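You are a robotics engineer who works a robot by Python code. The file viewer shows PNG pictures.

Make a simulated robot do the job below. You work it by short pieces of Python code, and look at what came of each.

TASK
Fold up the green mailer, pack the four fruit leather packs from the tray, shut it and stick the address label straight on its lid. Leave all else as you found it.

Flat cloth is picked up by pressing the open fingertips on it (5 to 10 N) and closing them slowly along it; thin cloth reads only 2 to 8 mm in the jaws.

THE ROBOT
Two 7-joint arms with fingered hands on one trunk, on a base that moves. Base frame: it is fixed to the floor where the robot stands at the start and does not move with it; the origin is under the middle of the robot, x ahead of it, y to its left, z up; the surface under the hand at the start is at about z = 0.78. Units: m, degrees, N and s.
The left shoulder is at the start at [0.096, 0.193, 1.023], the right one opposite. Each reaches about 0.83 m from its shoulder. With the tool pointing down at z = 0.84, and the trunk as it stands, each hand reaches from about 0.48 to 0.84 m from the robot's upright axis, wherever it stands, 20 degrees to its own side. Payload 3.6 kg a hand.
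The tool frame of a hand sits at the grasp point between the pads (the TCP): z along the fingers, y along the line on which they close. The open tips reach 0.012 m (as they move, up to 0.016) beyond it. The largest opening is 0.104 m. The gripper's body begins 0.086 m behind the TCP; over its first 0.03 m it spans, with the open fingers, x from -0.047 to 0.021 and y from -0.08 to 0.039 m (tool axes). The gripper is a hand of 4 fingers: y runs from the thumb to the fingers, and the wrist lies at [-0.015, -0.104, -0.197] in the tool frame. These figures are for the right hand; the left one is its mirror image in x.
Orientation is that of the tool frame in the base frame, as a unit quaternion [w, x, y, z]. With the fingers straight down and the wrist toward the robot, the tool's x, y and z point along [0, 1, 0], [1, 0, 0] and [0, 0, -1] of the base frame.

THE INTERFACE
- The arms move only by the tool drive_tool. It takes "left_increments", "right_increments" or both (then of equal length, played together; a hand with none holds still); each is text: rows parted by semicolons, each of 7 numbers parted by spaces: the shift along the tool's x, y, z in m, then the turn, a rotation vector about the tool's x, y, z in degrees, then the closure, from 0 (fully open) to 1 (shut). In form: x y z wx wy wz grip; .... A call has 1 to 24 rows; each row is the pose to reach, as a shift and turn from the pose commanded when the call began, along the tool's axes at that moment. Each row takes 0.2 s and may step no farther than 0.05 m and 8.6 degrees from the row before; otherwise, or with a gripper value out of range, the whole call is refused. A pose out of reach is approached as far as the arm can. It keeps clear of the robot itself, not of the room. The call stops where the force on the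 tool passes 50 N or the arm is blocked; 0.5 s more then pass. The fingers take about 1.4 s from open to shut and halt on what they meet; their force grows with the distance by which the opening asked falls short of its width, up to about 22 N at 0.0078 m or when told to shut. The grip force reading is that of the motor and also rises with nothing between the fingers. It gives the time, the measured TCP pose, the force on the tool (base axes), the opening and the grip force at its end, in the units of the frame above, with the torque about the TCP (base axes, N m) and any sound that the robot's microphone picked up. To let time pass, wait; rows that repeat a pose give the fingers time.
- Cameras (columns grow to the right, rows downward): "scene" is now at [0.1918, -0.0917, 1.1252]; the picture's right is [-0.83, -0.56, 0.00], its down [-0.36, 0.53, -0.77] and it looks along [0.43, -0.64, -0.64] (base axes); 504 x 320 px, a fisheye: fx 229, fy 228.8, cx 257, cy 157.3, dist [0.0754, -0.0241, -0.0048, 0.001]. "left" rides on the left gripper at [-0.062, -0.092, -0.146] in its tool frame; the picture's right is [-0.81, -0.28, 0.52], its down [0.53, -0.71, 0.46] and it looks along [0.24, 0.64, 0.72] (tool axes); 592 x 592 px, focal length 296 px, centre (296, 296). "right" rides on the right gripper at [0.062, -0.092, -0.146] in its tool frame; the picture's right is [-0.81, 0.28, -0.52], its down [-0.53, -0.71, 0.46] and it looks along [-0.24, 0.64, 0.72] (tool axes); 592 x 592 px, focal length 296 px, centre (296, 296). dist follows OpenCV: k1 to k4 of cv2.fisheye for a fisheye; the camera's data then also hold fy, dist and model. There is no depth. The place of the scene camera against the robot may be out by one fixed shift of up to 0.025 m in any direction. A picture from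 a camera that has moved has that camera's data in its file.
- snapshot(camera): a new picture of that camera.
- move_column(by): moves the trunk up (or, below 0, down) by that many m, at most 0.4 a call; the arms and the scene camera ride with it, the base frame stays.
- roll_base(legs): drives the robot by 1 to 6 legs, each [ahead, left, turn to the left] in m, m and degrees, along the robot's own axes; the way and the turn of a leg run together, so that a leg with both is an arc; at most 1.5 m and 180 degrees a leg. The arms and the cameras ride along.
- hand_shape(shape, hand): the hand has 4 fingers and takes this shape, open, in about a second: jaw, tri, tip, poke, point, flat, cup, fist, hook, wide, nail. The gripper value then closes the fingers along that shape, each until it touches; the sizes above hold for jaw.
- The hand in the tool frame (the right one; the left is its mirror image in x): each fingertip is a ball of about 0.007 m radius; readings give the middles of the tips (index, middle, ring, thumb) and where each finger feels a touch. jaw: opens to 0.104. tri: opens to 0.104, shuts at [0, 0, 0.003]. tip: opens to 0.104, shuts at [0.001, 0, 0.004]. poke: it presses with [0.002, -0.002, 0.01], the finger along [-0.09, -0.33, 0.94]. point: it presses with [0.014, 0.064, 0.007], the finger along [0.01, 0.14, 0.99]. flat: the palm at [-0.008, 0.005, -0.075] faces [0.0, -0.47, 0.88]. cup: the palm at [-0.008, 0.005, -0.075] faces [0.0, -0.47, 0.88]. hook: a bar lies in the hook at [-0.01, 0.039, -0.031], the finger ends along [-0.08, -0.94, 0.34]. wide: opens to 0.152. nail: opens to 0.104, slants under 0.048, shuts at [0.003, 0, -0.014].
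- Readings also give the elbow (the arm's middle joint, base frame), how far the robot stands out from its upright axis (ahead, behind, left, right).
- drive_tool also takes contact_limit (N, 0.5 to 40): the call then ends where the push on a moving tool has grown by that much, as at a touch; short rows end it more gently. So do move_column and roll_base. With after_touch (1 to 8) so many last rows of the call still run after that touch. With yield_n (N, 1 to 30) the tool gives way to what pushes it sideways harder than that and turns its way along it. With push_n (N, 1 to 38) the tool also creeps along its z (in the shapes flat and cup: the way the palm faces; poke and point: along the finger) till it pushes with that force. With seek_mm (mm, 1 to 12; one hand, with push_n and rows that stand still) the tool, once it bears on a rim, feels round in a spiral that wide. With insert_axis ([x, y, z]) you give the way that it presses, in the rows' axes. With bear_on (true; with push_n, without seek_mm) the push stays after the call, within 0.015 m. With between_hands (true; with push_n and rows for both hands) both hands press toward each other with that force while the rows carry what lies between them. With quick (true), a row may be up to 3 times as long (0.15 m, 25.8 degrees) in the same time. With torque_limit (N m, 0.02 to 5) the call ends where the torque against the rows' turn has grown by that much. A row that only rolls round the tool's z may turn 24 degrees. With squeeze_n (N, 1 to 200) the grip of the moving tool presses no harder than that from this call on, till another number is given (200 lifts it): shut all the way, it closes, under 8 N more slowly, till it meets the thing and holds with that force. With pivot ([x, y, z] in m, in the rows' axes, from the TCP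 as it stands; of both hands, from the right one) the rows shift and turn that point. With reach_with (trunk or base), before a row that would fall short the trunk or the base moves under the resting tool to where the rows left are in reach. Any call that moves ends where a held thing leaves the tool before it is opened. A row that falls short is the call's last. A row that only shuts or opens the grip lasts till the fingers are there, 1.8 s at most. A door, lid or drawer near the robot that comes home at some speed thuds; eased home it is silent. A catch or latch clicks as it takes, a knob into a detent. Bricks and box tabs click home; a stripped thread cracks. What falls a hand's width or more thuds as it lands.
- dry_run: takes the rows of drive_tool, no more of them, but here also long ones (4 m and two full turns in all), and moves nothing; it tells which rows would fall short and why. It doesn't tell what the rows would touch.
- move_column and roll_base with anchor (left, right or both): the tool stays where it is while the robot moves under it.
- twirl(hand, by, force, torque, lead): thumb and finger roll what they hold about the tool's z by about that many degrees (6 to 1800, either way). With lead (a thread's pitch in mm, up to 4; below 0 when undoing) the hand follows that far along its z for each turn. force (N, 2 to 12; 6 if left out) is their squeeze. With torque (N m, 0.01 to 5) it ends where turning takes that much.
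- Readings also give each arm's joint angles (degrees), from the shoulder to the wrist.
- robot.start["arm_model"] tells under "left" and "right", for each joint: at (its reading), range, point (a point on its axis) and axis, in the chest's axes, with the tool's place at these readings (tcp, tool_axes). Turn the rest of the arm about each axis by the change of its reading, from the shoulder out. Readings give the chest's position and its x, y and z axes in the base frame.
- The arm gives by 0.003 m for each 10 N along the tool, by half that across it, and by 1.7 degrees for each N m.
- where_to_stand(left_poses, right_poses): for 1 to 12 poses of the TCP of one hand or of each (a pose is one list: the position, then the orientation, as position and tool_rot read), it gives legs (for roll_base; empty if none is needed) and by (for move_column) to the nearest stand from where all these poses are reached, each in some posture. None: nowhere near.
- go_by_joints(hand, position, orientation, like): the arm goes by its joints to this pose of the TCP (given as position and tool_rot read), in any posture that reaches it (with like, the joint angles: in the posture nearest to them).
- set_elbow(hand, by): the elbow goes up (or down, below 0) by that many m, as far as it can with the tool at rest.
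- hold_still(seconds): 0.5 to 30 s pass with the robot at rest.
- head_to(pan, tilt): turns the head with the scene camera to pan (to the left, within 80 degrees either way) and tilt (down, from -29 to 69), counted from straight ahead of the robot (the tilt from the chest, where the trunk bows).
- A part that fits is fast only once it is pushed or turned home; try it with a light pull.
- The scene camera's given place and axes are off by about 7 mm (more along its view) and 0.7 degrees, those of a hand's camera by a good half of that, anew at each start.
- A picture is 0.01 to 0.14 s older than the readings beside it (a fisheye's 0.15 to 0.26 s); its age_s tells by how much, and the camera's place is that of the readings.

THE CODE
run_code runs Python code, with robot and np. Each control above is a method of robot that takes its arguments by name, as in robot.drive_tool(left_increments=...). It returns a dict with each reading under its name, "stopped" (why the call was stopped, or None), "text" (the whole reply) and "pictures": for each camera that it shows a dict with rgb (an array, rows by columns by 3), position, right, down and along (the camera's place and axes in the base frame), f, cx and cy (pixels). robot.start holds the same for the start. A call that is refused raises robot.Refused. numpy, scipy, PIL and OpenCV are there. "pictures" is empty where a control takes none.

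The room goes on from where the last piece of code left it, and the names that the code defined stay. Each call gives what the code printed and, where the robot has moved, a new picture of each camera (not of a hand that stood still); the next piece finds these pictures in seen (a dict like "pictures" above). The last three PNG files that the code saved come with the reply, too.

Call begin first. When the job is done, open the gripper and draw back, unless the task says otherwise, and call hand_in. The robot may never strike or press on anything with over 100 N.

Request:
begin()

```text
The code runs in /workdir/runs/start0.
clock: 0.0
left_position: [0.4759, -0.0823, 1.0106]
left_tool_rot: [0.0, 0.707, 0.707, 0.0]
left_force: [-0.4, -0.9, 0.0]
left_moment: [0.01, 0.03, 0.01]
left_finger_gap: 0.1036
left_grip_force: 0.1
left_shape: jaw
left_fingertips: [[-0.0056, 0.0582, 0.0027], [0.0108, 0.0585, 0.0036], [0.0282, 0.0596, 0.0], [-0.0003, -0.0592, 0.0013]]
left_joint angles: [136.7, 5.5, -65.0, 102.4, 65.9, -115.2, 85.3]
left_elbow: [0.4023, 0.1945, 1.0874]
right_position: [0.2799, -0.3959, 1.0741]
right_tool_rot: [-0.001, 0.707, 0.707, 0.0]
right_force: [-0.5, 0.1, 0.5]
right_moment: [0.01, 0.01, -0.03]
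right_finger_gap: 0.1036
right_grip_force: 0.0
right_shape: jaw
right_fingertips: [[0.0058, 0.0579, 0.0031], [-0.0111, 0.0592, 0.004], [-0.0285, 0.0594, -0.0001], [0.0004, -0.0589, 0.0022]]
right_joint angles: [-21.5, 80.3, 126.2, 122.5, 108.7, -115.2, 27.3]
right_elbow: [0.0595, -0.5046, 1.021]
trunk travel left (down, up): [-0.25, 0.286]
robot x, y, heading: [-0.0026, -0.0032, -0.3]
stands out: [0.554, 0.292, 0.262, 0.57]
chest position: [0.0801, -0.0007, 1.0344]
chest axes: [[0.8012, 0.0, -0.5984], [0.0, 1.0, 0.0], [0.5984, 0.0, 0.8012]]
head pan, tilt: [-56.1, 39.9]
at 0 s; pictures: scene, right, left
```

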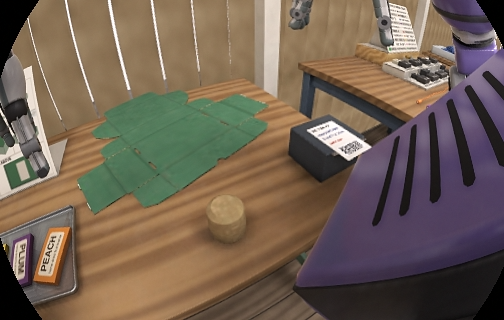

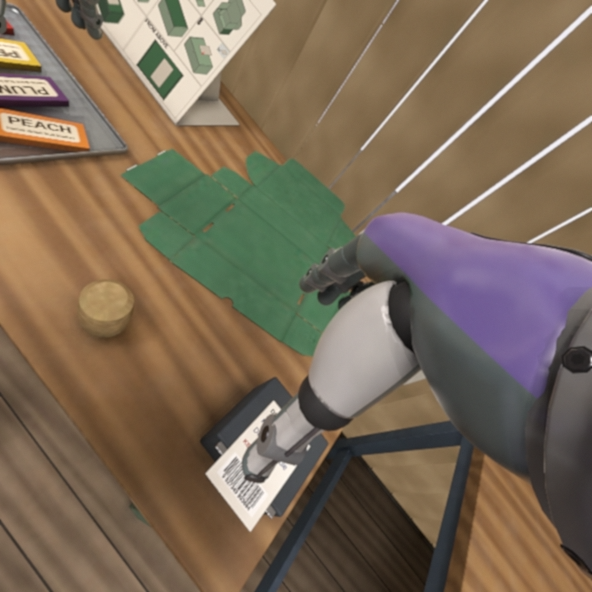

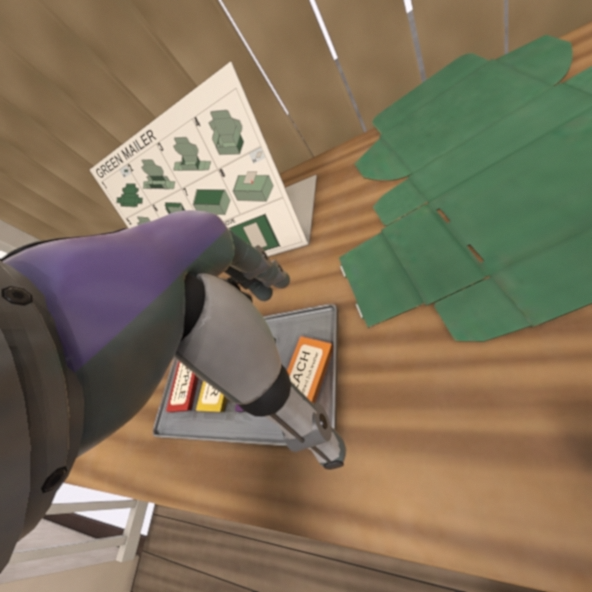

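```python
import json, os
from PIL import Image
print(robot.start.keys())
for k,v in robot.start.items():
    if k not in ('pictures','text'): print(k, v)
for n,p in robot.start['pictures'].items():
    print(n, {k:v for k,v in p.items() if k!='rgb'})
    Image.fromarray(p['rgb']).resize((p['rgb'].shape[1]*2,p['rgb'].shape[0]*2),Image.LANCZOS).save(f'start_{n}.png')
print(os.getcwd(), os.listdir('.'))
```

```text
dict_keys(['stopped', 'text', 'clock', 'left_position', 'left_tool_rot', 'left_force', 'left_moment', 'left_finger_gap', 'left_grip_force', 'left_shape', 'left_fingertips', 'left_joint angles', 'left_elbow', 'right_position', 'right_tool_rot', 'right_force', 'right_moment', 'right_finger_gap', 'right_grip_force', 'right_shape', 'right_fingertips', 'right_joint angles', 'right_elbow', 'trunk travel left (down, up)', 'robot x, y, heading', 'stands out', 'chest position', 'chest axes', 'head pan, tilt', 'pictures', 'arm_model'])
stopped None
clock 0.0
left_position [0.4759, -0.0823, 1.0106]
left_tool_rot [0.0, 0.707, 0.707, 0.0]
left_force [-0.4, -0.9, 0.0]
left_moment [0.01, 0.03, 0.01]
left_finger_gap 0.1036
left_grip_force 0.1
left_shape jaw
left_fingertips [[-0.0056, 0.0582, 0.0027], [0.0108, 0.0585, 0.0036], [0.0282, 0.0596, 0.0], [-0.0003, -0.0592, 0.0013]]
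left_joint angles [136.7, 5.5, -65.0, 102.4, 65.9, -115.2, 85.3]
left_elbow [0.4023, 0.1945, 1.0874]
right_position [0.2799, -0.3959, 1.0741]
right_tool_rot [-0.001, 0.707, 0.707, 0.0]
right_force [-0.5, 0.1, 0.5]
right_moment [0.01, 0.01, -0.03]
right_finger_gap 0.1036
right_grip_force 0.0
right_shape jaw
right_fingertips [[0.0058, 0.0579, 0.0031], [-0.0111, 0.0592, 0.004], [-0.0285, 0.0594, -0.0001], [0.0004, -0.0589, 0.0022]]
right_joint angles [-21.5, 80.3, 126.2, 122.5, 108.7, -115.2, 27.3]
right_elbow [0.0595, -0.5046, 1.021]
trunk travel left (down, up) [-0.25, 0.286]
robot x, y, heading [-0.0026, -0.0032, -0.3]
stands out [0.554, 0.292, 0.262, 0.57]
chest position [0.0801, -0.0007, 1.0344]
chest axes [[0.8012, 0.0, -0.5984], [0.0, 1.0, 0.0], [0.5984, 0.0, 0.8012]]
head pan, tilt [-56.1, 39.9]
arm_model {'left': {'at': [136.71, 5.55, -65.05, 102.38, 65.89, -115.17, 85.35], 'range': [[-66.0, 170.0], [-23.0, 147.0], [-147.0, 147.0], [2.0, 144.0], [-164.0, 164.0], [-115.0, 115.0], [-172.0, 172.0]], 'point': [[0.02, 0.1246, 0.0], [0.02, 0.1926, 0.0], [0.0839, 0.2017, 0.0678], [0.2257, 0.1965, 0.2363], [0.2079, 0.1104, 0.2767], [0.132, -0.0662, 0.3138], [0.1848, -0.0662, 0.2984]], 'axis': [[0.0, -1.0, 0.0], [-0.7279, 0.0, 0.6856], [-0.6824, -0.0967, -0.7245], [0.688, -0.4199, -0.5919], [0.3876, 0.9021, -0.1896], [-0.279, -0.0812, -0.9569], [-0.96, -0.0001, 0.2799]], 'slides': [False, False, False, False, False, False, False], 'tcp': [0.3337, -0.0812, 0.2182], 'tool_axes': [[-0.0002, 1.0, 0.0], [0.8013, 0.0001, 0.5982], [0.5982, 0.0001, -0.8013]]}, 'right': {'at': [-21.53, 80.27, 126.17, 122.54, 108.68, -115.17, 27.3], 'range': [[-66.0, 170.0], [-23.0, 147.0], [-147.0, 147.0], [2.0, 144.0], [-164.0, 164.0], [-115.0, 115.0], [-172.0, 172.0]], 'point': [[0.02, -0.1246, 0.0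], [0.02, -0.1926, 0.0], [0.0142, -0.2849, -0.0147], [-0.0068, -0.5041, -0.0211], [-0.0293, -0.4922, 0.0721], [-0.0652, -0.4109, 0.2466], [-0.0124, -0.4109, 0.2312]], 'axis': [[0.0, -1.0, 0.0], [-0.9302, 0.0, 0.367], [-0.062, -0.9856, -0.1572], [-0.9644, 0.0997, -0.2449], [-0.1833, 0.4152, 0.8911], [0.1283, -0.8886, 0.4404], [0.9601, 0.0, -0.2797]], 'slides': [False, False, False, False, False, False, False], 'tcp': [0.1365, -0.3959, 0.1511], 'tool_axes': [[0.0, 1.0, 0.0], [0.8012, 0.0, 0.5984], [0.5984, 0.0, -0.8012]]}}
scene {'position': array([ 0.1918, -0.0917,  1.1252]), 'right': array([-0.8299, -0.558 ,  0.    ]), 'down': array([-0.3577,  0.532 , -0.7675]), 'along': array([ 0.4283, -0.6369, -0.641 ]), 'f': 229.0, 'cx': 257.0, 'cy': 157.3, 'fy': 228.8, 'dist': array([ 0.0754, -0.0241, -0.0048,  0.001 ]), 'model': 'fisheye', 'age_s': 0.186}
right {'position': array([ 0.1862, -0.3351,  1.2196]), 'right': array([ 0.2745, -0.8108,  0.517 ]), 'down': array([-0.7144, -0.5318, -0.4549]), 'along': array([ 0.6438, -0.2445, -0.7252]), 'f': 295.5, 'cx': 296.0, 'cy': 296.0, 'age_s': 0.082}
left {'position': array([ 0.3853, -0.1424,  1.156 ]), 'right': array([-0.2752, -0.8107, -0.5167]), 'down': array([-0.7128,  0.5327, -0.4561]), 'along': array([ 0.645 ,  0.2429, -0.7246]), 'f': 295.5, 'cx': 296.0, 'cy': 296.0, 'age_s': 0.095}
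/workdir/runs/start0 ['start_scene.png', 'now.json', '.link', '.new', '.mark', '.shown', 'start_right.png', 'printed.txt', 'start_left.png', 'pics']
at 0 s; pictures: start_scene.png, start_right.png, start_left.png
```

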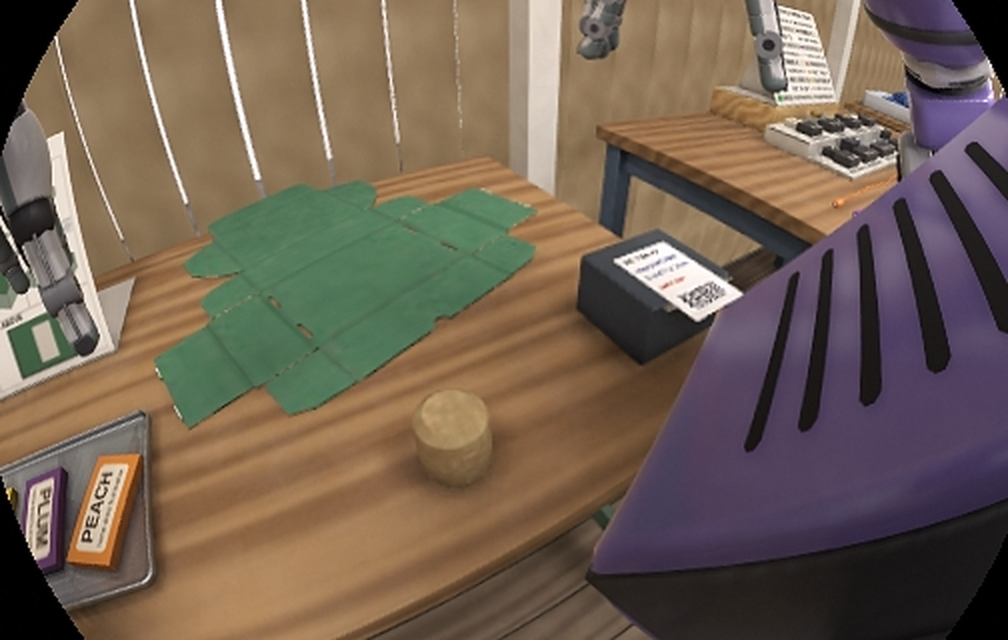

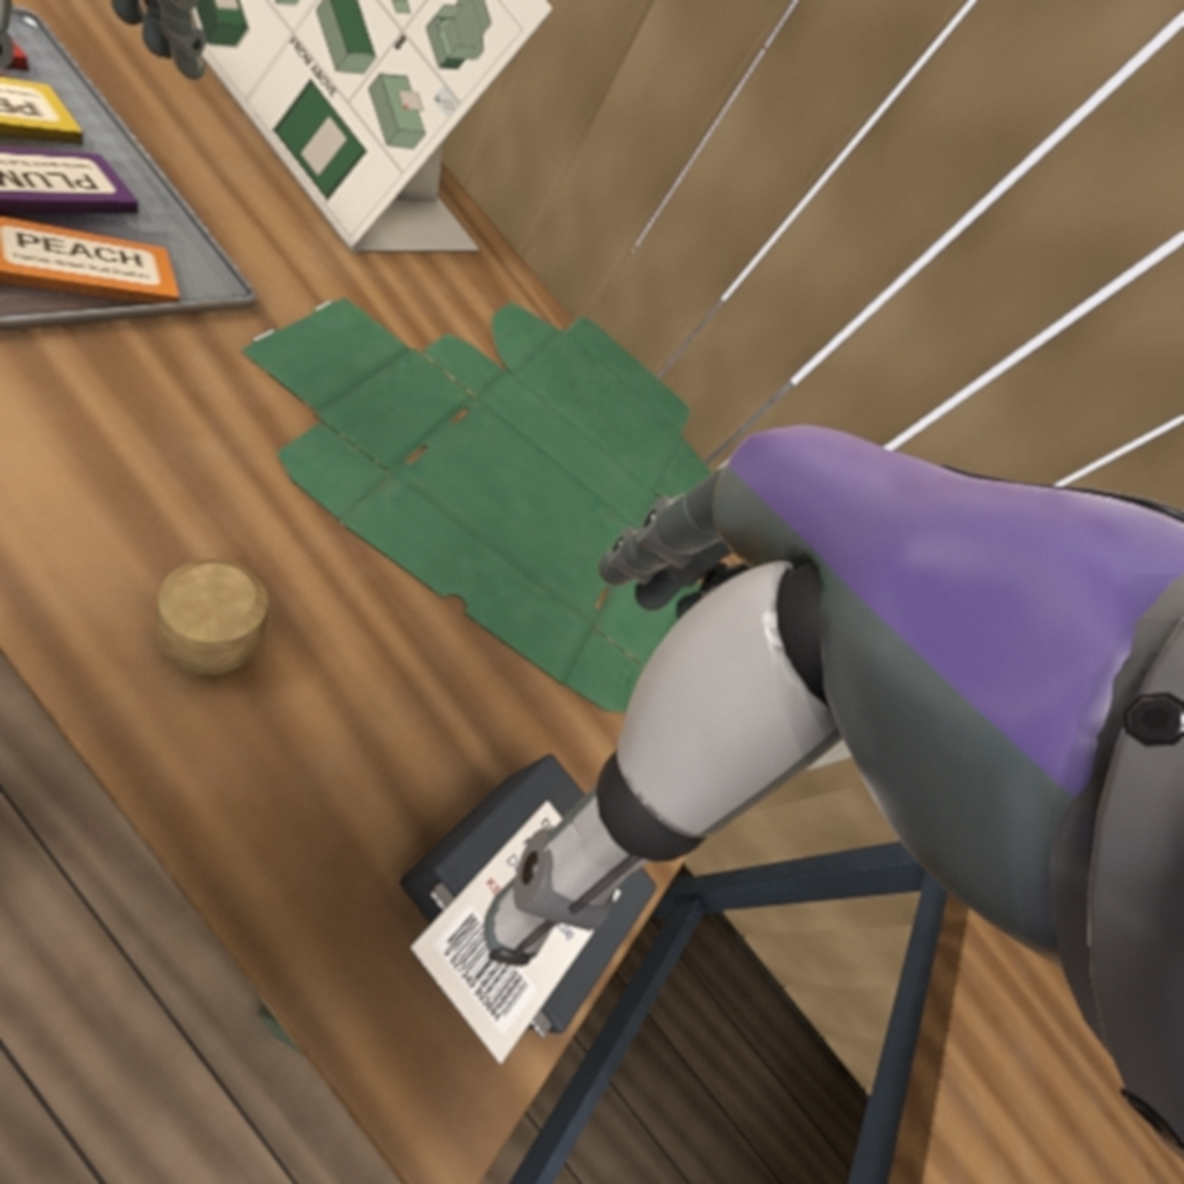

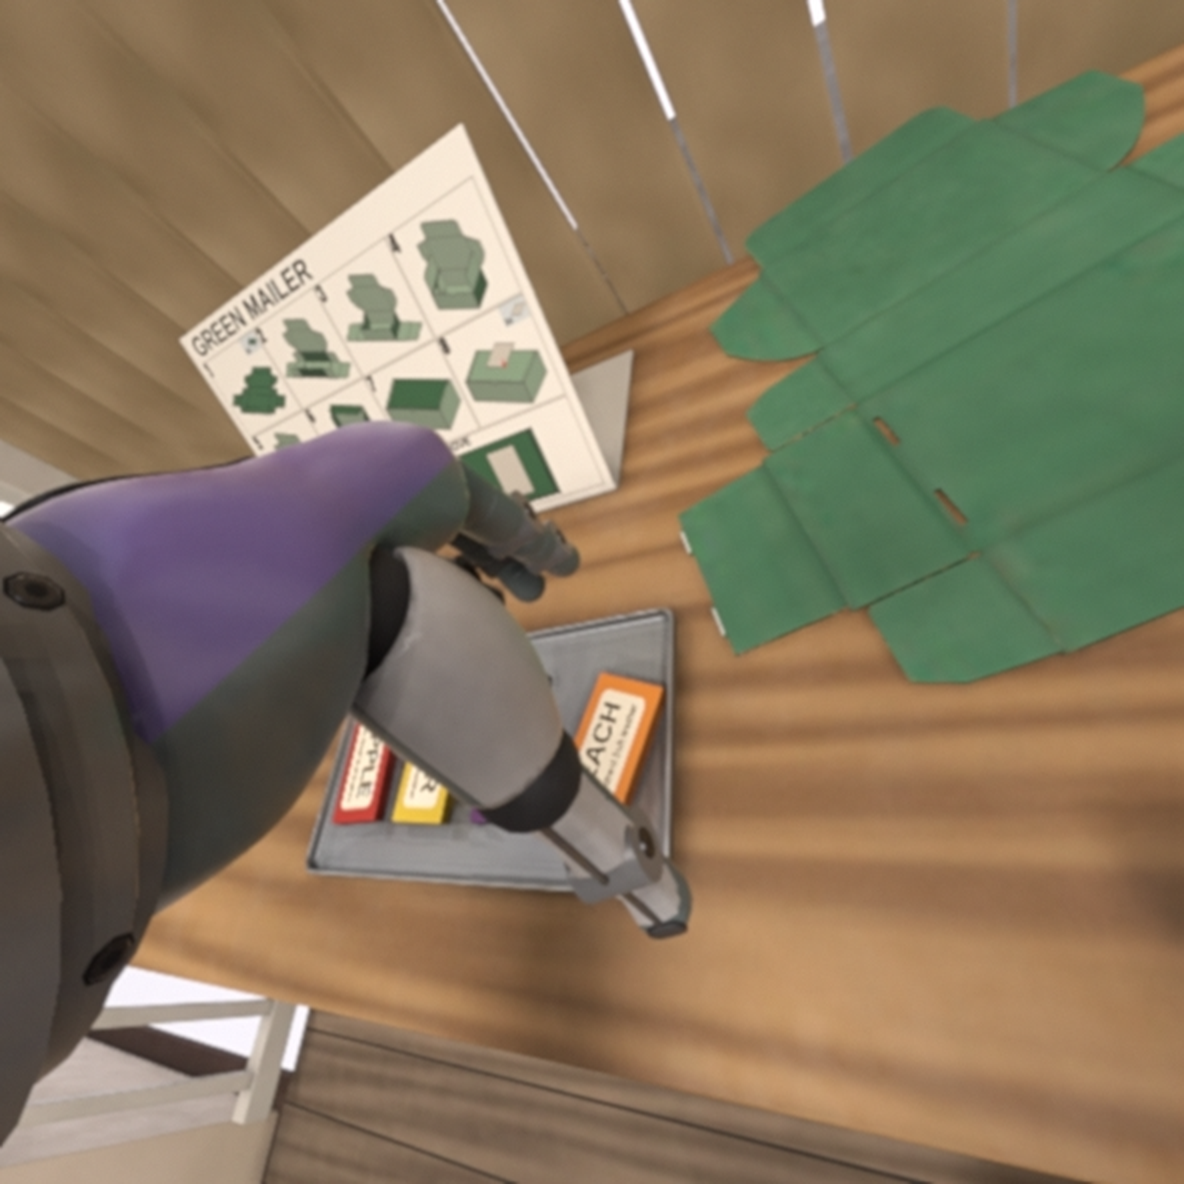

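```python
lib = r'''
import numpy as np, cv2, time
from PIL import Image, ImageDraw
from scipy.spatial.transform import Rotation as Rot
def project(p, P):
    P=np.asarray(P,float); d=P-np.asarray(p['position'])
    x=d@np.asarray(p['right']); y=d@np.asarray(p['down']); z=d@np.asarray(p['along'])
    if p.get('model')=='fisheye':
        r=np.sqrt(x*x+y*y)+1e-12; th=np.arctan2(r,z); k=p['dist']
        td=th*(1+k[0]*th**2+k[1]*th**4+k[2]*th**6+k[3]*th**8)
        u=p['f']*td*x/r+p['cx']; v=p['fy']*td*y/r+p['cy']
        u=np.where(th>1.5,-1e4,u)
    else:
        zz=np.where(z>1e-3,z,1e-9)
        u=p['f']*x/zz+p['cx']; v=p['f']*y/zz+p['cy']
        u=np.where(z>1e-3,u,-1e4)
    return np.stack([u,v],-1)
def ray(p,u,v):
    if p.get('model')=='fisheye':
        a=(u-p['cx'])/p['f']; b=(v-p['cy'])/p['fy']; td=np.hypot(a,b)+1e-12; k=p['dist']; th=td
        for i in range(30):
            th=td/(1+k[0]*th**2+k[1]*th**4+k[2]*th**6+k[3]*th**8)
        c=np.array([np.sin(th)*a/td,np.sin(th)*b/td,np.cos(th)])
    else:
        c=np.array([(u-p['cx'])/p['f'],(v-p['cy'])/p['f'],1.0])
    d=c[0]*np.asarray(p['right'])+c[1]*np.asarray(p['down'])+c[2]*np.asarray(p['along'])
    return d/np.linalg.norm(d)
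def onz(p,u,v,z):
    d=ray(p,u,v); o=np.asarray(p['position']); return o+d*(z-o[2])/d[2]
def onplane(p,u,v,P0,n):
    d=ray(p,u,v); o=np.asarray(p['position']); n=np.asarray(n,float); return o+d*((np.asarray(P0)-o)@n)/(d@n)
def tri(obs):
    A=np.zeros((3,3)); b=np.zeros(3)
    for p,u,v in obs:
        d=ray(p,u,v); M=np.eye(3)-np.outer(d,d); A+=M; b+=M@np.asarray(p['position'])
    X=np.linalg.solve(A,b)
    res=[float(np.linalg.norm(np.cross(ray(p,u,v),X-np.asarray(p['position'])))) for p,u,v in obs]
    return X,res
def ortho(p,z,xr,yr,res=0.001,grid=0.05,name=None,org=None,ex=None):
    # picture: up = +x, left = +y  (optionally in a frame org, ex)
    xs=np.arange(xr[1],xr[0],-res); ys=np.arange(yr[1],yr[0],-res)
    X,Y=np.meshgrid(xs,ys,indexing='ij')
    if org is None: P=np.stack([X,Y,np.full_like(X,z)],-1)
    else:
        ex=np.asarray(ex,float); ey=np.array([-ex[1],ex[0]])
        P=np.stack([org[0]+X*ex[0]+Y*ey[0],org[1]+X*ex[1]+Y*ey[1],np.full_like(X,z)],-1)
    uv=project(p,P).astype(np.float32)
    im=cv2.remap(p['rgb'],uv[...,0],uv[...,1],cv2.INTER_CUBIC)
    im=Image.fromarray(im)
    if grid:
        d=ImageDraw.Draw(im,'RGBA')
        for x in np.arange(np.ceil(xr[0]/grid)*grid,xr[1],grid):
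            r=(xr[1]-x)/res; d.line([(0,r),(im.width,r)],fill=(255,255,255,60)); d.text((2,r),f'{x:.2f}',fill=(255,255,0,255))
        for y in np.arange(np.ceil(yr[0]/grid)*grid,yr[1],grid):
            c=(yr[1]-y)/res; d.line([(c,0),(c,im.height)],fill=(255,255,255,60)); d.text((c+2,2),f'{y:.2f}',fill=(255,255,0,255))
    if name: im.save(name)
    return im
def crop(p,box,s,name):
    im=Image.fromarray(p['rgb']).crop(box); im=im.resize((int(im.width*s),int(im.height*s)),Image.LANCZOS); im.save(name); return im
def q2R(q): return Rot.from_quat([q[1],q[2],q[3],q[0]]).as_matrix()
def R2q(R):
    q=Rot.from_matrix(R).as_quat(); return [float(q[3]),float(q[0]),float(q[1]),float(q[2])]
'''
open('lib.py','w').write(lib); exec(lib)
S0=robot.start['pictures']
for n in S0: ortho(S0[n],0.78,(0.1,0.95),(-0.85,0.3),0.001,name=f'o_{n}.png')
```

```text
at 0 s; pictures: o_scene.png, o_right.png, o_left.png
```

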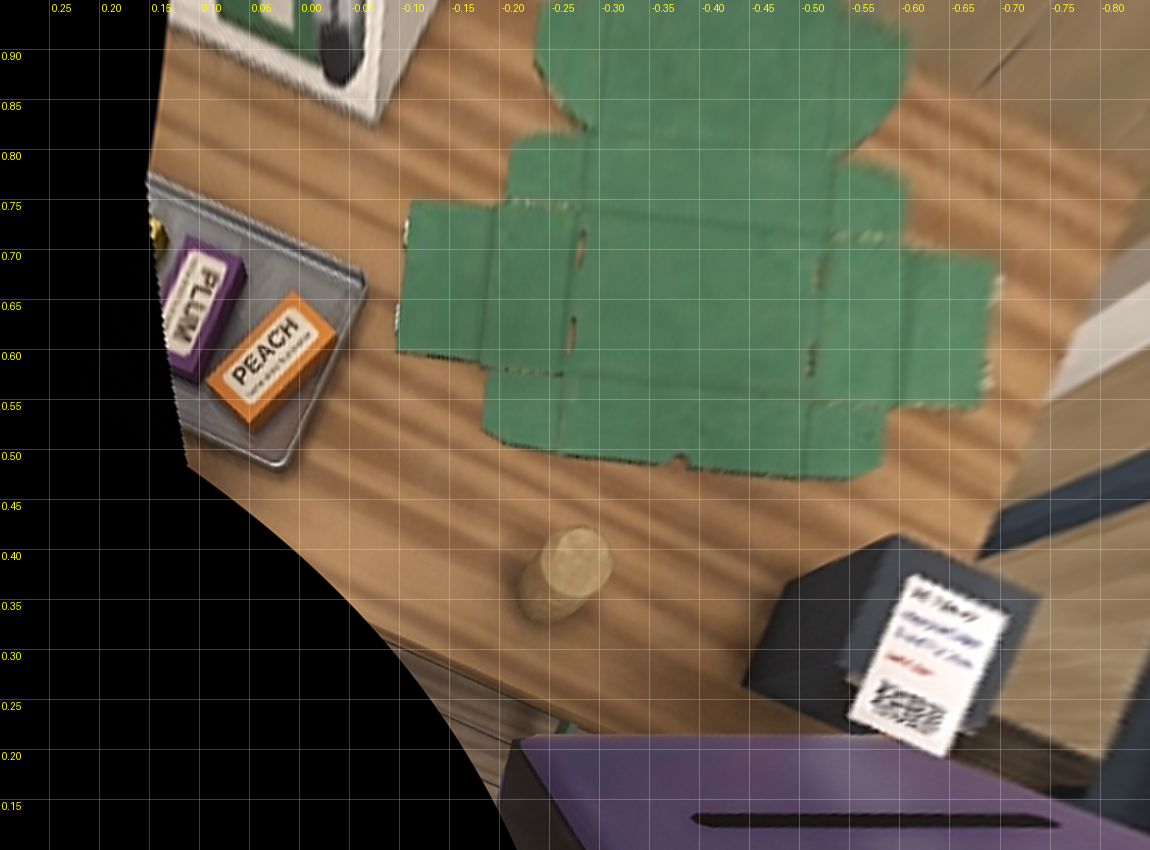

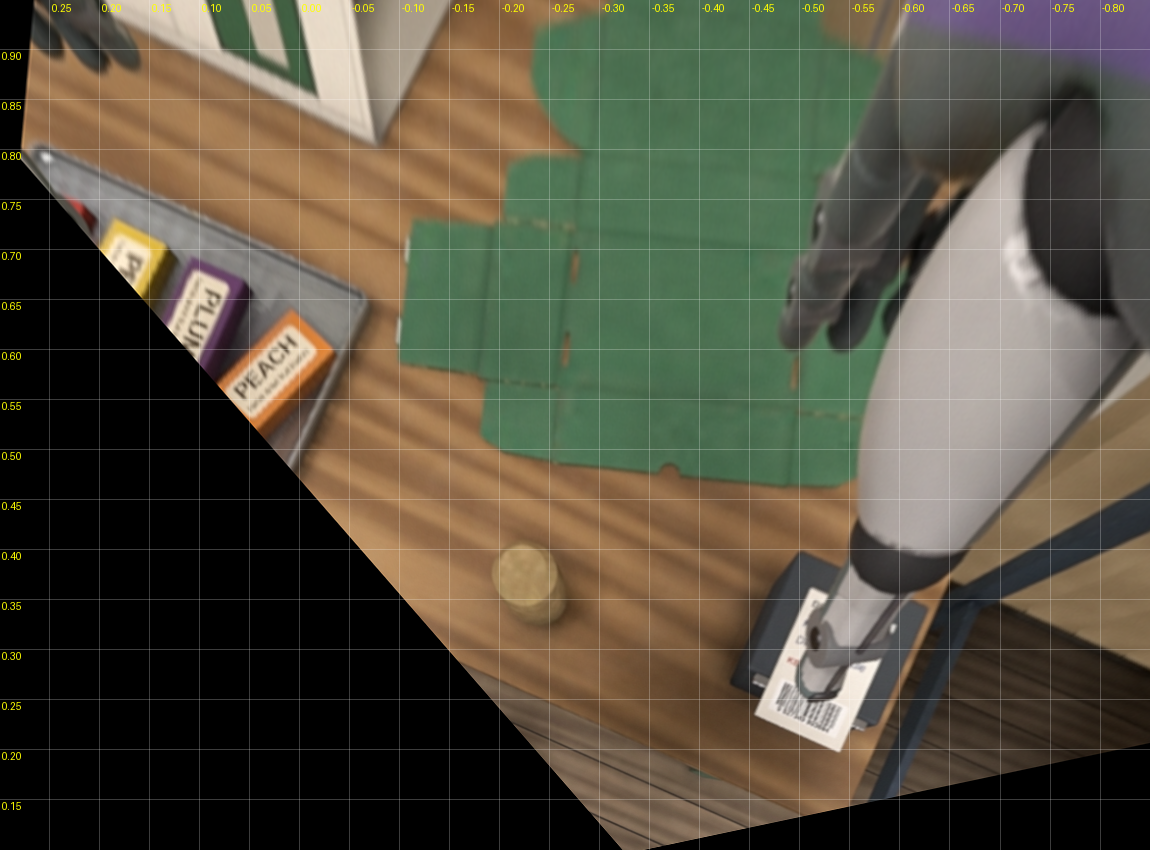

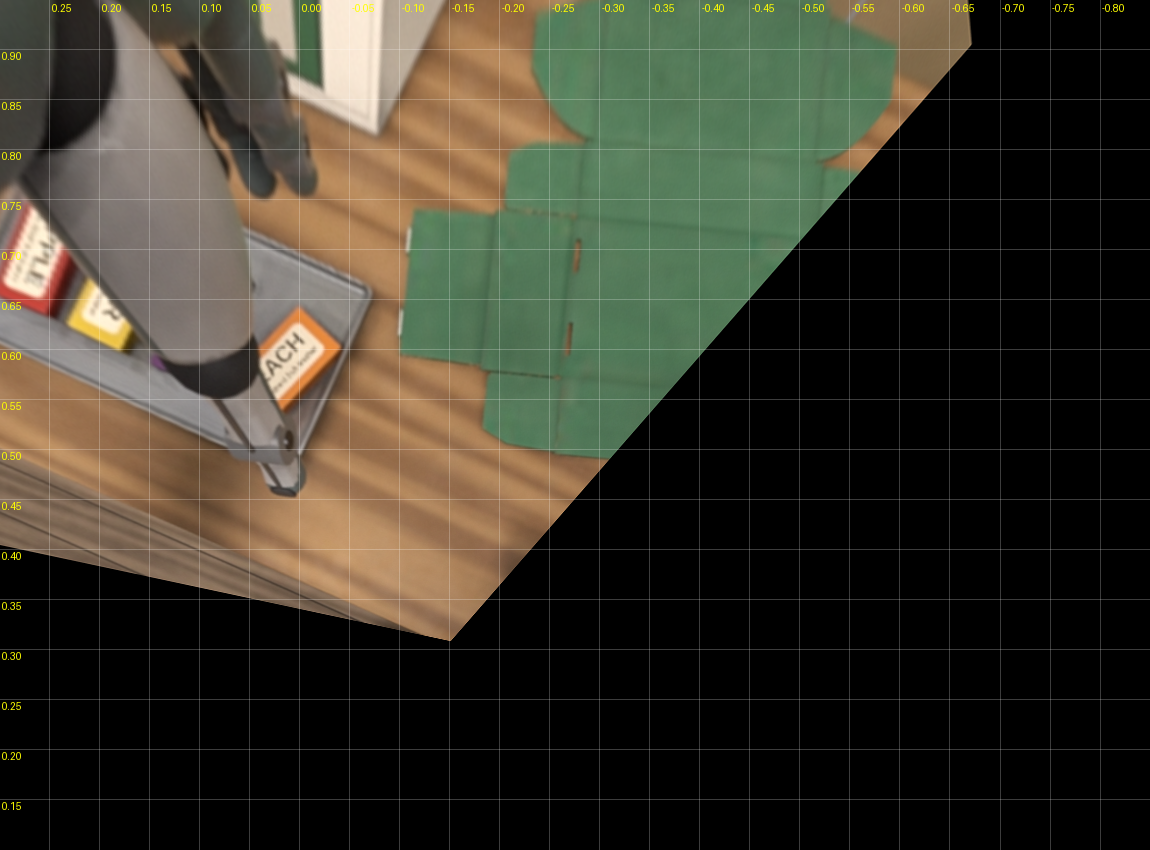

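```python
lib2 = r'''
from scipy.spatial.transform import Slerp
ST={'last':None,'cmd':{},'grip':{'left':0.0,'right':0.0}}
def upd(r,sync=()):
    ST['last']=r
    for h in sync:
        ST['cmd'][h]=(np.array(r[h+'_position'],float),q2R(r[h+'_tool_rot']))
    return r
def meas(h):
    r=ST['last']; return np.array(r[h+'_position'],float),q2R(r[h+'_tool_rot'])
def sync(*hs):
    for h in hs or ('left','right'): ST['cmd'][h]=meas(h)
def brief(r,hs=('left','right')):
    s=f"t={r.get('clock')} stopped={r.get('stopped')}"
    for h in hs:
        s+=f"\n {h}: p={r[h+'_position']} F={r[h+'_force']} M={r[h+'_moment']} gap={r[h+'_finger_gap']} gf={r[h+'_grip_force']} q={r[h+'_joint angles']}"
    for k in r:
        if any(w in k for w in ('sound','touch','heard','short','mean')): s+=f"\n {k}: {r[k]}"
    print(s)
def interp(h,wps,step=0.03,astep=7.0):
    # wps: list of (pos,R,grip) ; None keeps
    p0,R0=ST['cmd'][h]; g0=ST['grip'][h]; out=[]
    for w in wps:
        p,R,g=(list(w)+[None,None])[:3]
        p=p0 if p is None else np.asarray(p,float); R=R0 if R is None else R; g=g0 if g is None else g
        rv=Rot.from_matrix(R0.T@R).as_rotvec()
        n=int(max(1,np.ceil(np.linalg.norm(p-p0)/step-1e-6),np.ceil(np.degrees(np.linalg.norm(rv))/astep-1e-6)))
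        for i in range(1,n+1):
            t=i/n; out.append((p0+(p-p0)*t,R0@Rot.from_rotvec(rv*t).as_matrix(),g0+(g-g0)*t))
        p0,R0,g0=p,R,g
    return out
def rows_txt(h,poses):
    p0,R0=ST['cmd'][h]; rows=[]
    for p,R,g in poses:
        d=R0.T@(p-p0); w=np.degrees(Rot.from_matrix(R0.T@R).as_rotvec())
        rows.append(' '.join(f'{v:.5f}' for v in d)+' '+' '.join(f'{v:.3f}' for v in w)+f' {min(1,max(0,g)):.4f}')
    return '; '.join(rows)
def play(left=None,right=None,verbose=True,resync=False,**kw):
    P={h:x for h,x in (('left',left),('right',right)) if x}
    n=max(len(x) for x in P.values())
    for h in P: P[h]=list(P[h])+[P[h][-1]]*(n-len(P[h]))
    for i in range(0,n,24):
        args={h+'_increments':rows_txt(h,P[h][i:i+24]) for h in P}
        r=robot.drive_tool(**args,**kw); upd(r)
        for h in P:
            p,R,g=P[h][i:i+24][-1]; ST['cmd'][h]=(p,R); ST['grip'][h]=g
        if r['stopped']:
            sync(*P.keys()); break
    if resync: sync(*P.keys())
    if verbose:
        brief(r,tuple(P.keys()))
        for h in P:
            p,R,g=P[h][-1]; pm,Rm=meas(h)
            print(f'  {h} err mm',np.round((pm-p)*1000,1),'deg',round(float(np.degrees(Rot.from_matrix(R.T@Rm).magnitude())),1))
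    return r
def mv(h,*wps,step=0.035,astep=8.0,**kw):
    return play(**{h:interp(h,wps,step,astep)},**kw)
def dry(h,*wps):
    p0,R0=ST['cmd'][h]; poses=[]
    for w in wps:
        p,R,g=(list(w)+[None,None])[:3]
        p=p0 if p is None else np.asarray(p,float); R=R0 if R is None else R
        poses.append((p,R,ST['grip'][h])); p0,R0=p,R
    r=robot.dry_run(**{h+'_increments':rows_txt(h,poses)}); return r['text']
def Rz(a): return Rot.from_euler('z',a,degrees=True).as_matrix()
def Rx(a): return Rot.from_euler('x',a,degrees=True).as_matrix()
def Ry(a): return Rot.from_euler('y',a,degrees=True).as_matrix()
RD=np.array([[0,1,0],[1,0,0],[0,0,-1]],float).T
def snap(c):
    r=robot.snapshot(camera=c); return r['pictures'][c]
'''
open('lib2.py','w').write(lib2); exec(lib2)
upd(robot.start,('left','right'))
print(dry('left',([0.66,0.03,1.0],RD)))
print(dry('left',([0.70,0.10,1.0],Rz(-10)@Ry(-20)@RD)))
```

```text
every row is in reach
left fingertips at the last pose, as now bent (base frame): [[0.72, 0.025, 0.996], [0.721, 0.042, 0.995], [0.722, 0.059, 0.999], [0.603, 0.031, 0.997]]
every row is in reach
left fingertips at the last pose, as now bent (base frame): [[0.756, 0.086, 1.016], [0.76, 0.102, 1.015], [0.762, 0.119, 1.02], [0.648, 0.111, 0.977]]
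at 0 s; pictures: scene
```

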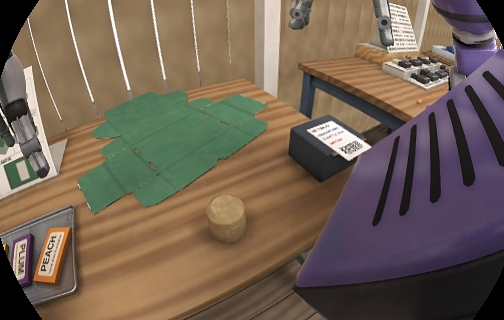

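```python
r=mv('left',([0.70,0.16,1.0],RD),([0.71,0.17,0.92],RD))
p=snap('left'); crop(p,(200,0,592,330),3,'card.png')
```

```text
t=3.2 stopped=None
 left: p=[0.7105, 0.1717, 0.9197] F=[0.5, 0.2, 0.1] M=[-0.01, 0.0, 0.0] gap=0.1036 gf=0.0 q=[127.7, 32.7, -73.7, 72.0, 62.7, -77.0, 38.2]
  left err mm [ 0.5  1.7 -0.3] deg 0.0
at 3 s; pictures: scene, left, card.png
```

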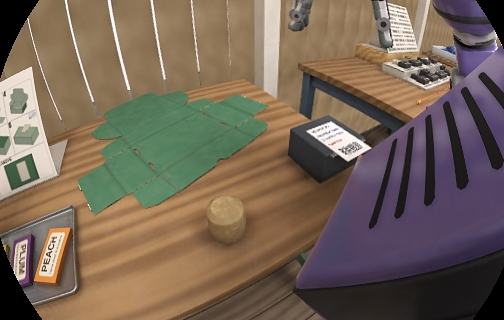

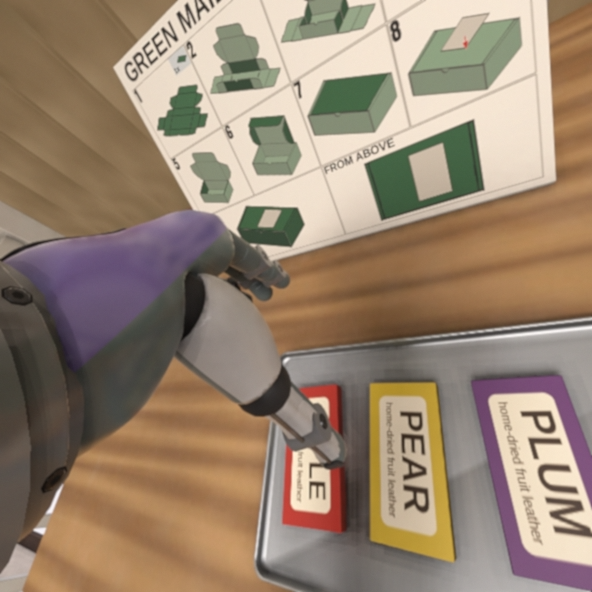

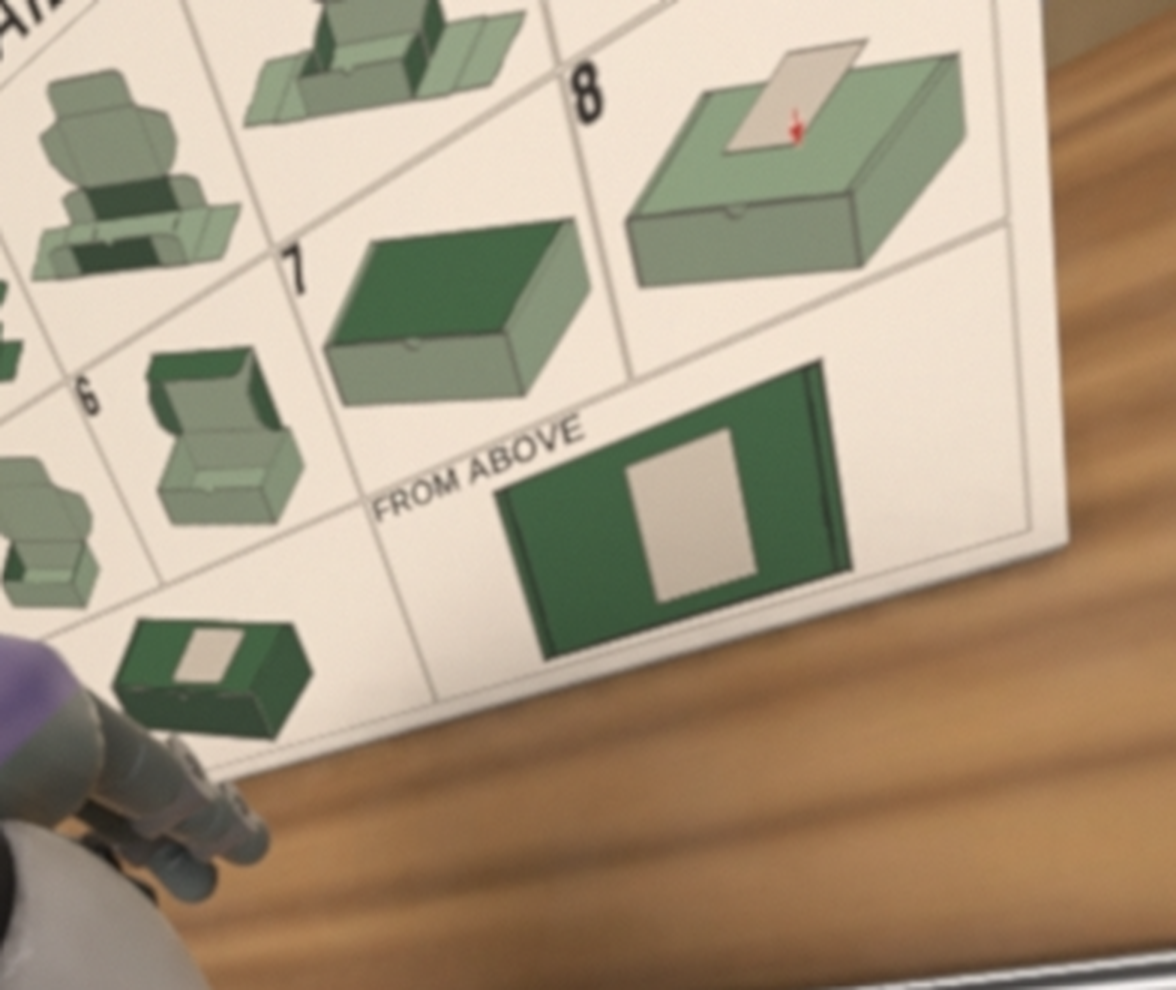

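```python
PA={'L1':p}
r=mv('left',([0.76,0.13,0.98],Ry(-22)@RD))
p=snap('left'); PA['L2']=p
```

```text
t=4.4 stopped=None
 left: p=[0.7619, 0.1309, 0.9794] F=[0.8, -0.3, 0.0] M=[-0.01, 0.03, 0.0] gap=0.1036 gf=0.0 q=[130.1, 30.5, -76.0, 76.6, 45.7, -64.6, 50.5]
  left err mm [ 1.9  0.9 -0.6] deg 0.1
at 4 s; pictures: scene, left
```

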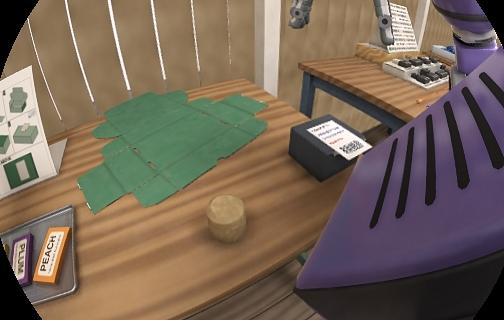

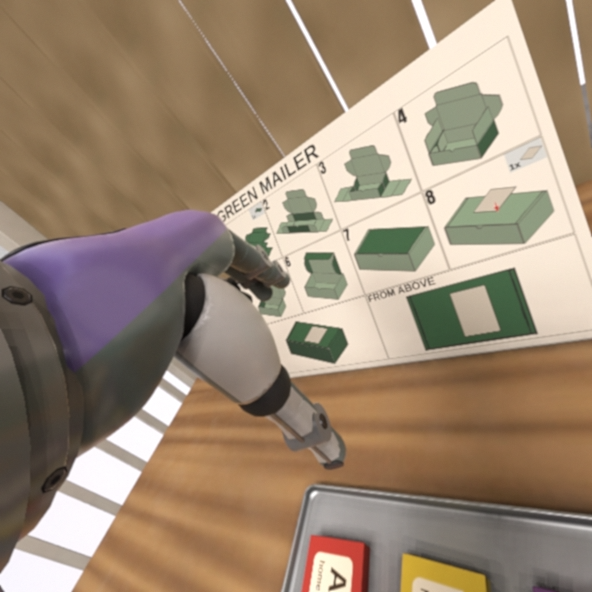

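```python
def rect(p,src,dst,size,name):
    H=cv2.getPerspectiveTransform(np.float32(src),np.float32(dst))
    im=cv2.warpPerspective(p['rgb'],H,size,flags=cv2.INTER_LANCZOS4); Image.fromarray(im).save(name)
# inner grid points: (col,row)
rect(PA['L2'],[(396,111),(508,37),(573,236),(367,295)],[(1050,150),(1400,150),(1400,850),(700,850)],(1450,1200),'c2.png')
rect(PA['L1'],[(133,91),(291,82),(536,74),(211,215)],[(0,150),(700,500),(1400,850),(0,850)],(1450,1200),'c1.png')
crop(PA['L2'],(320,50,560,260),5,'c3.png')
```

```text
at 4 s; pictures: c2.png, c1.png, c3.png
```

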